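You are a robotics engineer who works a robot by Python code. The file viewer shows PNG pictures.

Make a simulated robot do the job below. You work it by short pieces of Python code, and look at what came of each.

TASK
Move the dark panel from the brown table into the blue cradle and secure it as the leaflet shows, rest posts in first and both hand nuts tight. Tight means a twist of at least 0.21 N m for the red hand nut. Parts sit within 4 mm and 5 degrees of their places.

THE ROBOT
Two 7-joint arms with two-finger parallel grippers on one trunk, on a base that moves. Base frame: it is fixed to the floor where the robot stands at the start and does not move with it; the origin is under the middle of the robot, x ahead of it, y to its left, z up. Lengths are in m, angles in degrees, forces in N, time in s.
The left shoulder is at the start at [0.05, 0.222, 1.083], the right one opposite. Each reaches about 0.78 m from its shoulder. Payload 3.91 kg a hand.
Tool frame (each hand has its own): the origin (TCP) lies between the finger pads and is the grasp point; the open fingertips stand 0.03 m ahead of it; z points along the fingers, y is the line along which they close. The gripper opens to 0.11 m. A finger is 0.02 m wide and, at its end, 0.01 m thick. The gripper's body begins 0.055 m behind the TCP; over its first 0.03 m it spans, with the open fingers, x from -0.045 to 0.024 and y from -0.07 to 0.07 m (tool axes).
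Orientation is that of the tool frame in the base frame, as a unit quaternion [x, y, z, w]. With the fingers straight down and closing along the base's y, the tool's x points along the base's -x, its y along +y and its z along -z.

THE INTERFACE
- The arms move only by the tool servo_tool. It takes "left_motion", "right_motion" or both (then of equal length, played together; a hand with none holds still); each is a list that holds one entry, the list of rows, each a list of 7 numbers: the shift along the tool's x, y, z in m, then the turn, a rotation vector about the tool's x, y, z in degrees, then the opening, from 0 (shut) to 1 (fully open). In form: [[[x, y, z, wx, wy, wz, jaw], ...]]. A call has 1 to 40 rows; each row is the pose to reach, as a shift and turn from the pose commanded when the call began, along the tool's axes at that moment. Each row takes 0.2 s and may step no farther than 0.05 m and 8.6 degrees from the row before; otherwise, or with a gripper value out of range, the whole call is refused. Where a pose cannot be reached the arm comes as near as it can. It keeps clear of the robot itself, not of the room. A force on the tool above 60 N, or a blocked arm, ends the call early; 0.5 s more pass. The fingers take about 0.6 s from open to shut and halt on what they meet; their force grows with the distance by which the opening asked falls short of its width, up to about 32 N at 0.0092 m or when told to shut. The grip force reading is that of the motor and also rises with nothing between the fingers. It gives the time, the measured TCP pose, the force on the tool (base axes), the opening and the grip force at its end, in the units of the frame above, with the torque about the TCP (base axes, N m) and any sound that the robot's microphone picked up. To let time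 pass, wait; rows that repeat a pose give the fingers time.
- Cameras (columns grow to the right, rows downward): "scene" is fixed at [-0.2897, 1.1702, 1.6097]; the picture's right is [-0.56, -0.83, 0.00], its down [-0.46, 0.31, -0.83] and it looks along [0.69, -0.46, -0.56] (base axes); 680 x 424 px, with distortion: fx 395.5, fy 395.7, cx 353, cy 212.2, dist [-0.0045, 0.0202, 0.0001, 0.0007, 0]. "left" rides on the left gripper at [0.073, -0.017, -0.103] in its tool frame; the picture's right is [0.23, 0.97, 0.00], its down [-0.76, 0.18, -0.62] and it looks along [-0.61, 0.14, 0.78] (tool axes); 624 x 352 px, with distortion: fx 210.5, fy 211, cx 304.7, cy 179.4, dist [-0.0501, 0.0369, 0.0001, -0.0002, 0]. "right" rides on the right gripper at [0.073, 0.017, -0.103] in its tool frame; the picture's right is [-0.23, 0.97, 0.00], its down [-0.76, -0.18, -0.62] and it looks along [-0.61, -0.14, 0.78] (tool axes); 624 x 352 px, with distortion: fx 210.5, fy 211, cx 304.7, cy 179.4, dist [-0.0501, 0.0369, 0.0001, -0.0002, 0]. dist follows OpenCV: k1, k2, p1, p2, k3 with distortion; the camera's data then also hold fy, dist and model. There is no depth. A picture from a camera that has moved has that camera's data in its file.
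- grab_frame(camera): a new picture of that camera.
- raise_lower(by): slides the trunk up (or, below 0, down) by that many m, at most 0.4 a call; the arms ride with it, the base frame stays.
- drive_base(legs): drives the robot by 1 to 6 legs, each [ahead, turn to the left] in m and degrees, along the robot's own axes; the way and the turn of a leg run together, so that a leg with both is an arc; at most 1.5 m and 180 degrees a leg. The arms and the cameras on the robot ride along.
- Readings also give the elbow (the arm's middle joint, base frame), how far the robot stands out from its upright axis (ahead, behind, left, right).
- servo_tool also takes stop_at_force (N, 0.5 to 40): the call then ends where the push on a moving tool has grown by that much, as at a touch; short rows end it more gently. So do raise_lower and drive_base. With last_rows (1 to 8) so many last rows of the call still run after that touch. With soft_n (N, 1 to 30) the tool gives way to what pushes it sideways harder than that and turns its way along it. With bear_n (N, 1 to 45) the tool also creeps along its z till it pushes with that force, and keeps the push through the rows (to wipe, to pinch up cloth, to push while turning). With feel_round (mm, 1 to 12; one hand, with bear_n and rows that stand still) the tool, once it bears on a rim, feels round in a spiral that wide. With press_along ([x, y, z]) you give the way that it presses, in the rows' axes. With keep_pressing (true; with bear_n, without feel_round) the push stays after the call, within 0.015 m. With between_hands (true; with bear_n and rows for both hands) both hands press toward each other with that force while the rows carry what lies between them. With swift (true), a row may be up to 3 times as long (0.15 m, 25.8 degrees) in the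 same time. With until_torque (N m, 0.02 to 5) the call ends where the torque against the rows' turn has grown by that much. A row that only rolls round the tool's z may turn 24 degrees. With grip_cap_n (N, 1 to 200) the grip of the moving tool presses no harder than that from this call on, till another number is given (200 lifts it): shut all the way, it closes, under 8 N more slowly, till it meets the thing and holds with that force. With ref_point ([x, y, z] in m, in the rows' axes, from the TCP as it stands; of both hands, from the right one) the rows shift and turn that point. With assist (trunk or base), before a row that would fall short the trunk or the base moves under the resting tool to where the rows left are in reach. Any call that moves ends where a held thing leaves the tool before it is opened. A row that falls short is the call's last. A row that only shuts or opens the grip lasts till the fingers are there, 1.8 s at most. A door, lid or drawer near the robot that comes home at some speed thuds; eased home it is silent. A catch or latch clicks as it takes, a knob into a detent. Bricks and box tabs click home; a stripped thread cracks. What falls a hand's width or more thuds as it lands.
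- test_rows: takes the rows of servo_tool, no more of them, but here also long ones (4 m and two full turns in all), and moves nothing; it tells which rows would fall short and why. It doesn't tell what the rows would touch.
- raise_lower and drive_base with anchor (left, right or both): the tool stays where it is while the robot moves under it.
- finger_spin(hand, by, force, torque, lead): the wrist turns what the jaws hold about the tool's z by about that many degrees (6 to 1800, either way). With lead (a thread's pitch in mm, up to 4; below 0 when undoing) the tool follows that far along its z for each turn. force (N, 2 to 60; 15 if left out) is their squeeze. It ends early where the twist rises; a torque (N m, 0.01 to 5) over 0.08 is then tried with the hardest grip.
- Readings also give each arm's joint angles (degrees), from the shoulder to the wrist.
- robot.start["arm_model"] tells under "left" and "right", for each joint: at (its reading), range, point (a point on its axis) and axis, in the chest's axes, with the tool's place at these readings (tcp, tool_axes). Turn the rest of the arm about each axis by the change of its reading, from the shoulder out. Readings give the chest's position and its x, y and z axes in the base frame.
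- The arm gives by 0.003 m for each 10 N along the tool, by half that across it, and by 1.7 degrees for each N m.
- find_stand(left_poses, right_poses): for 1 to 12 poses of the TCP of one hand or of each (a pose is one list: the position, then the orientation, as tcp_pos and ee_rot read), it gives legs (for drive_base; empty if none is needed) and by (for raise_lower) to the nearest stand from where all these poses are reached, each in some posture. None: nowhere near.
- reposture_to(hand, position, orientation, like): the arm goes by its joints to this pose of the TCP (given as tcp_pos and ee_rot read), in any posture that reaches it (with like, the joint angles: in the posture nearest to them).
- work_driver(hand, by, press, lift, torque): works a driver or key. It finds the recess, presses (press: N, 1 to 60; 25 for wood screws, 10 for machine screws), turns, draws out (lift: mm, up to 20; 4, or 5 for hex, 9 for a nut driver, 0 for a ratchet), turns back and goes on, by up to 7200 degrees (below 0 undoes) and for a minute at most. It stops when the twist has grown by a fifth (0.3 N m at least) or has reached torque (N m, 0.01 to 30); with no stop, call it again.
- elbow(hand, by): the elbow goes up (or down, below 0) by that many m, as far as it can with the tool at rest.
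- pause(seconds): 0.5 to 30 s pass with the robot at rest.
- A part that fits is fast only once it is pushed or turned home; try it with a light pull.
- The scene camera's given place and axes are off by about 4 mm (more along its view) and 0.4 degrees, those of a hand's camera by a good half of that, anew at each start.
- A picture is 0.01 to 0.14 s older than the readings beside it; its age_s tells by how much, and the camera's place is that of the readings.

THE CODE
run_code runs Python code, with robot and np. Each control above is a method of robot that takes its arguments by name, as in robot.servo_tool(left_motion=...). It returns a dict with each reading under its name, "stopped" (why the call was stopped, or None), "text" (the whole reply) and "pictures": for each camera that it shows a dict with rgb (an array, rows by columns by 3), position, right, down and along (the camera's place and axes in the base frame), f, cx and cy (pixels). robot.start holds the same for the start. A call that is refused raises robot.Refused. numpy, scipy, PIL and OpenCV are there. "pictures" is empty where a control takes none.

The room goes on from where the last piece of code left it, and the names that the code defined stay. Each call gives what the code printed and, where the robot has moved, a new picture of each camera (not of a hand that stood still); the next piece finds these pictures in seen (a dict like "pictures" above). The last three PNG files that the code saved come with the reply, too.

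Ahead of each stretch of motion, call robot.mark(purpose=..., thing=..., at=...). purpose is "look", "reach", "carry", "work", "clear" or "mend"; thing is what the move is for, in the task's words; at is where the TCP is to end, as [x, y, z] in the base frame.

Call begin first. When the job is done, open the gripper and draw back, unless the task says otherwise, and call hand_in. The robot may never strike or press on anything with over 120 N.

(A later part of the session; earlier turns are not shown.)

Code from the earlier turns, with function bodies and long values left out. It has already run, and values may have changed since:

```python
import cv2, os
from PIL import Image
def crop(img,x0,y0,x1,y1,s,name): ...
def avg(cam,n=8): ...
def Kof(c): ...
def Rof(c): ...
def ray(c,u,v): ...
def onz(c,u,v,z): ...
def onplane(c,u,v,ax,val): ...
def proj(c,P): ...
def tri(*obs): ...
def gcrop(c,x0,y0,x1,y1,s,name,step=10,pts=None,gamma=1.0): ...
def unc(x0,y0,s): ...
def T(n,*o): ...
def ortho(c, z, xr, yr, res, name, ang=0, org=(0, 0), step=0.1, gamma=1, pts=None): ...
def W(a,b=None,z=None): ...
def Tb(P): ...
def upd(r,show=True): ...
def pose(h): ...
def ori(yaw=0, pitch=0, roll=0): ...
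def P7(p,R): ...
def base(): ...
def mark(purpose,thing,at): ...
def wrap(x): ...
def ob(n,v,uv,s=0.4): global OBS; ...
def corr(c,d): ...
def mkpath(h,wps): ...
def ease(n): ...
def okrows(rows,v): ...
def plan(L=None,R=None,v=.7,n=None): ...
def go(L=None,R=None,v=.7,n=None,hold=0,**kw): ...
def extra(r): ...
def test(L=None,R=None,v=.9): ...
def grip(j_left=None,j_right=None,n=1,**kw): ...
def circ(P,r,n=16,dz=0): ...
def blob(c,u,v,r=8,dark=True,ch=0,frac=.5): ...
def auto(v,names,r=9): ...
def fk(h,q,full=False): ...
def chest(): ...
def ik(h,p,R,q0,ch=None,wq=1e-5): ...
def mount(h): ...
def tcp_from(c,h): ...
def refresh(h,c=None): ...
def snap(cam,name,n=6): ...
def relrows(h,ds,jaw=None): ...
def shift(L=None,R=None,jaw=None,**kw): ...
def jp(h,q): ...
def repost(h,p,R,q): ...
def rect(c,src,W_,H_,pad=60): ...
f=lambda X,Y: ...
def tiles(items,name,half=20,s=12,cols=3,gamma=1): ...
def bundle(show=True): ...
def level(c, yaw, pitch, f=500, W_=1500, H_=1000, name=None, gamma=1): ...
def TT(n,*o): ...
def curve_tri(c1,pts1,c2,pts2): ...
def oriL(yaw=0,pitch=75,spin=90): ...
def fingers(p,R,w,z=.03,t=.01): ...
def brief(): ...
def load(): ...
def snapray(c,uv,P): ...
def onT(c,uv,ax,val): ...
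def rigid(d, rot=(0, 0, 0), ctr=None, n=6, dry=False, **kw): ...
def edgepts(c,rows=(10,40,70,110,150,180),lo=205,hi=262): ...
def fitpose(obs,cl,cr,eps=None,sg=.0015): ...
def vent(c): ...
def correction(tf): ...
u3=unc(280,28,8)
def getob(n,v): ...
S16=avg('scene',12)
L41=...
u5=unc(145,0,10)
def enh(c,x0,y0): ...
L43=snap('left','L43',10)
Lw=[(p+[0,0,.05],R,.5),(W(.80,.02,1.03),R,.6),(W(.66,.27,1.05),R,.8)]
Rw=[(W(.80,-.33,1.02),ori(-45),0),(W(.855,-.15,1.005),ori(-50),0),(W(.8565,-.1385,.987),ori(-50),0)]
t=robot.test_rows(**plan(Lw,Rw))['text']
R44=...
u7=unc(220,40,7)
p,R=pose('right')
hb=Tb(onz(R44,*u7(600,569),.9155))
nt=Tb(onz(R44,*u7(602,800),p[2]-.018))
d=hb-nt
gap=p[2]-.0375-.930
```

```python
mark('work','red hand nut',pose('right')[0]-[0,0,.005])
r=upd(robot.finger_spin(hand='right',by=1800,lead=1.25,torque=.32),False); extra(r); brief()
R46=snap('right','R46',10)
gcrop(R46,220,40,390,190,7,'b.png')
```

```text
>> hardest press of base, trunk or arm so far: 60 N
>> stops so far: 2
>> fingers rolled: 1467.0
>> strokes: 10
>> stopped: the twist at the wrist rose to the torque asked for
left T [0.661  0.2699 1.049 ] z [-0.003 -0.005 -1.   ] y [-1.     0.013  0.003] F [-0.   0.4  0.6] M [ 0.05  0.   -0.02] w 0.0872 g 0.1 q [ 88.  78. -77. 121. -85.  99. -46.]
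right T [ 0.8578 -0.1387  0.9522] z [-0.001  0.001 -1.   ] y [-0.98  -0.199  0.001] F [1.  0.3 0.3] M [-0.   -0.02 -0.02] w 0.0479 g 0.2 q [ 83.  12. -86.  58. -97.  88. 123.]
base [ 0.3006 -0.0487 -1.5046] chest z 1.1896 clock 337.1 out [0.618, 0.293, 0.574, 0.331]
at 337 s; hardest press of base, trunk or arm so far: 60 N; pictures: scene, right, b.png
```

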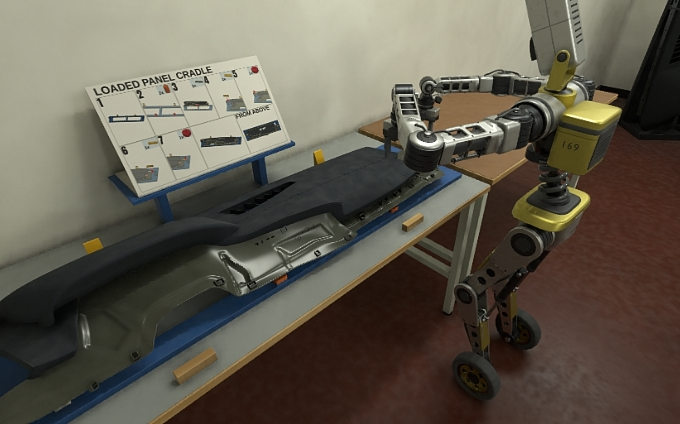

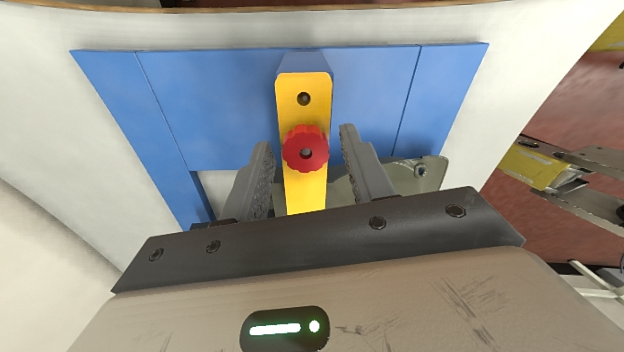

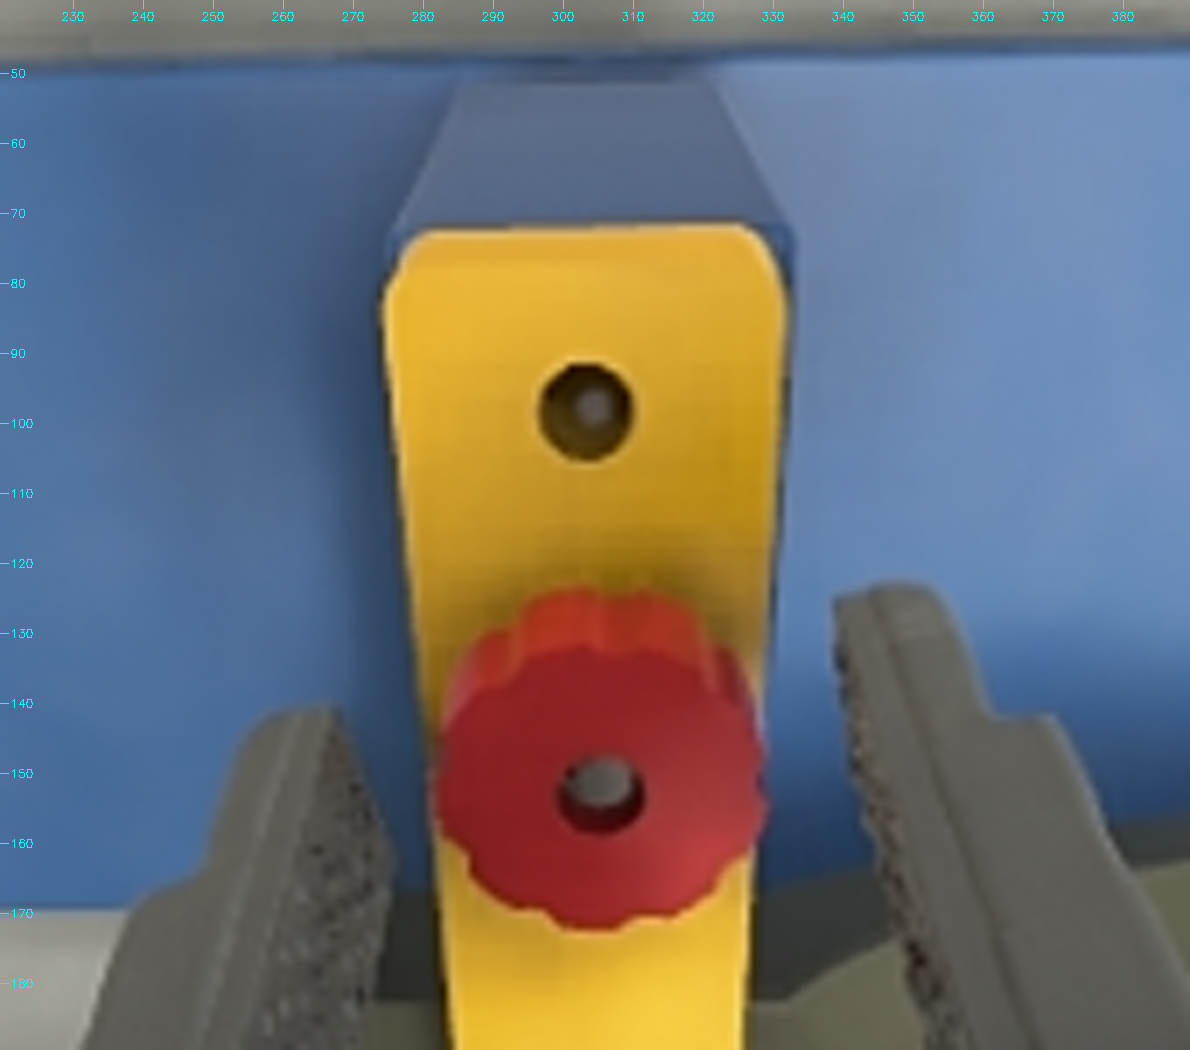

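```python
p,R=pose('right')
Rw=[(p+[0,0,.05],R,.6),(W(.70,-.24,1.08),R,1)]
t=robot.test_rows(**plan(R=Rw))['text'];print(t)
if 'every row' in t:
    mark('clear','red hand nut',Rw[-1][0])
    r=go(R=Rw)
R47=snap('right','R47',10); S17=avg('scene',12)
gcrop(R47,90,110,290,260,6,'a.png')
d=np.clip(np.abs(S17['rgb'].astype(int)-S16['rgb'])*4,0,255).astype(np.uint8)
Image.fromarray(cv2.resize(np.hstack([S17['rgb'][120:,:460],d[120:,:460]]),None,fx=2,fy=2,interpolation=cv2.INTER_CUBIC)).save('b.png')
```

```text
every row is in reach
>> right joints allow a turn about the tool's z of: [30.0, -310.0]
>> hardest press of base, trunk or arm so far: 60 N
>> stops so far: 2
left T [0.661  0.27   1.0489] z [-0.003 -0.005 -1.   ] y [-1.     0.013  0.003] F [-0.4 -0.7 -0.6] M [ 0.02  0.01 -0.02] w 0.0872 g 0.1 q [ 88.  78. -77. 121. -85.  99. -46.]
right T [ 0.7    -0.2359  1.0786] z [ 0.    -0.006 -1.   ] y [-0.98  -0.197  0.001] F [ 0.1 -0.7  0.2] M [-0.01  0.01  0.03] w 0.1083 g 0.0 q [ 92.  46. -77. 111. -84. 103. 143.]
base [ 0.3006 -0.0486 -1.5046] chest z 1.1896 clock 340.2 out [0.474, 0.293, 0.574, 0.489]
at 340 s; hardest press of base, trunk or arm so far: 60 N; pictures: scene, right, a.png, b.png
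```

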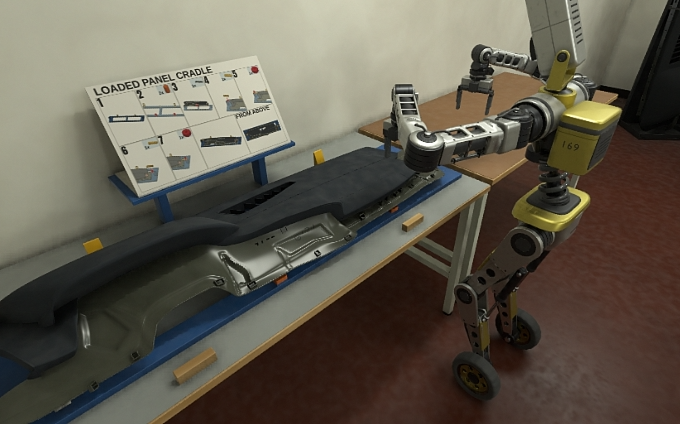

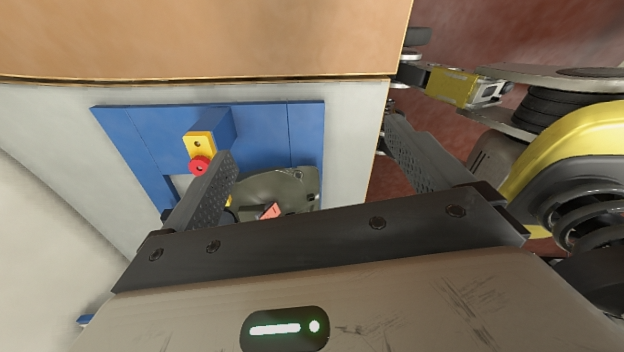

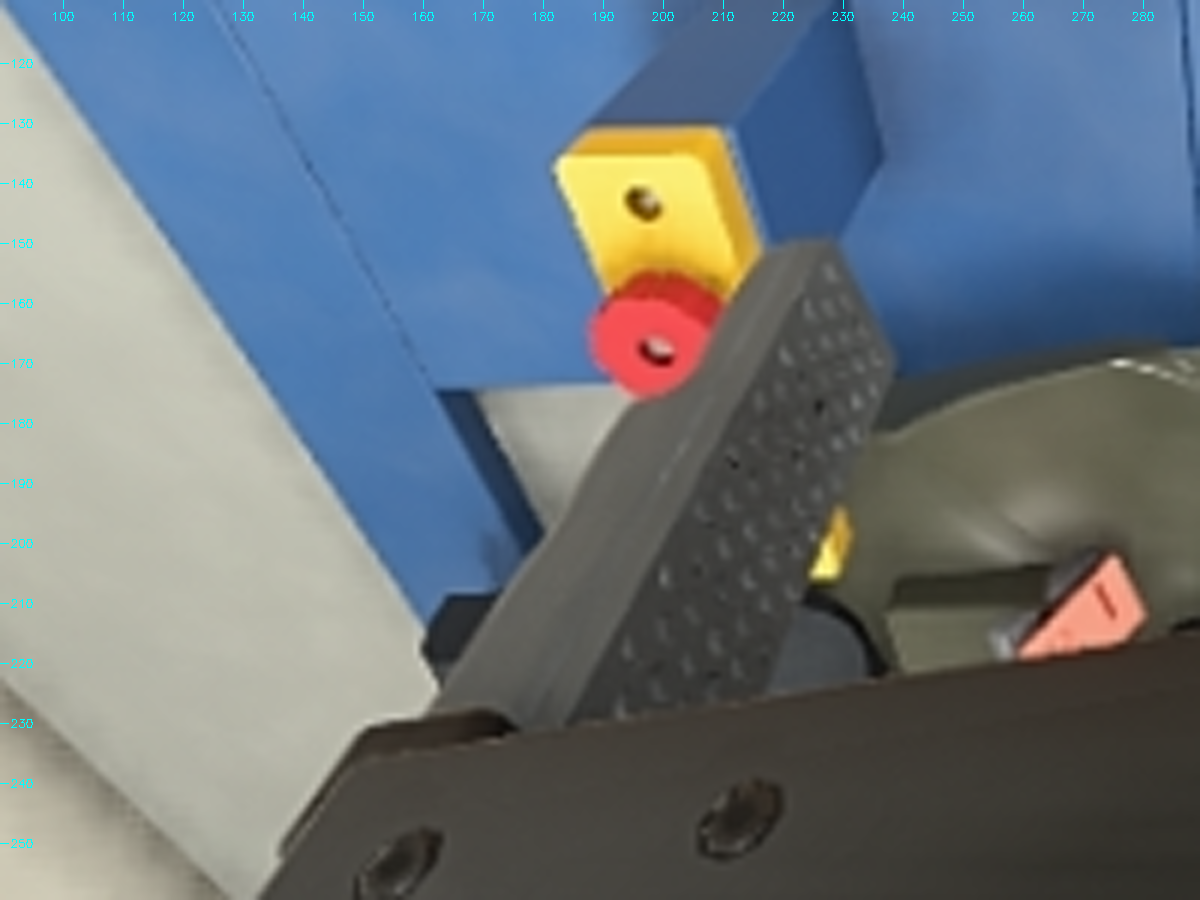

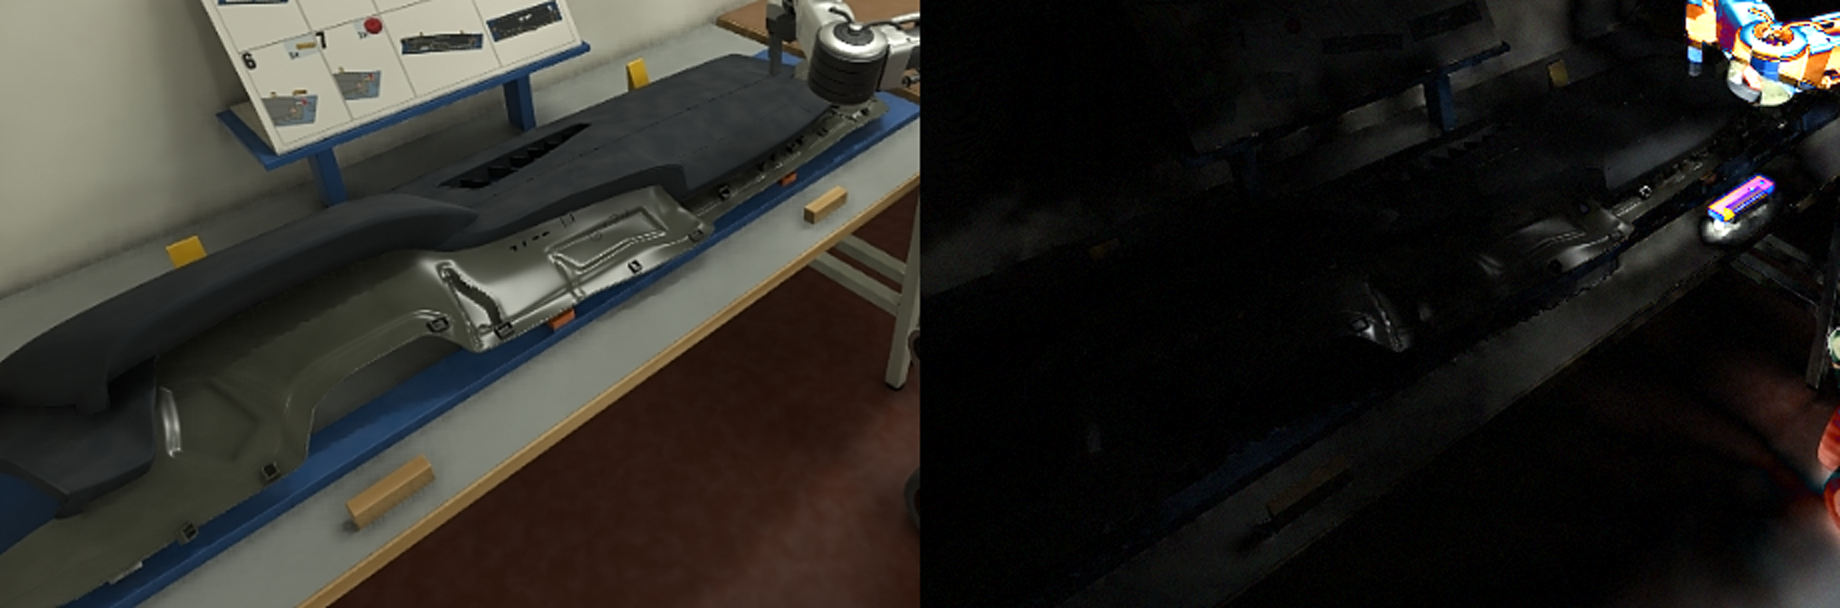

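Request:
hand_in()

```text
Handed in.
```

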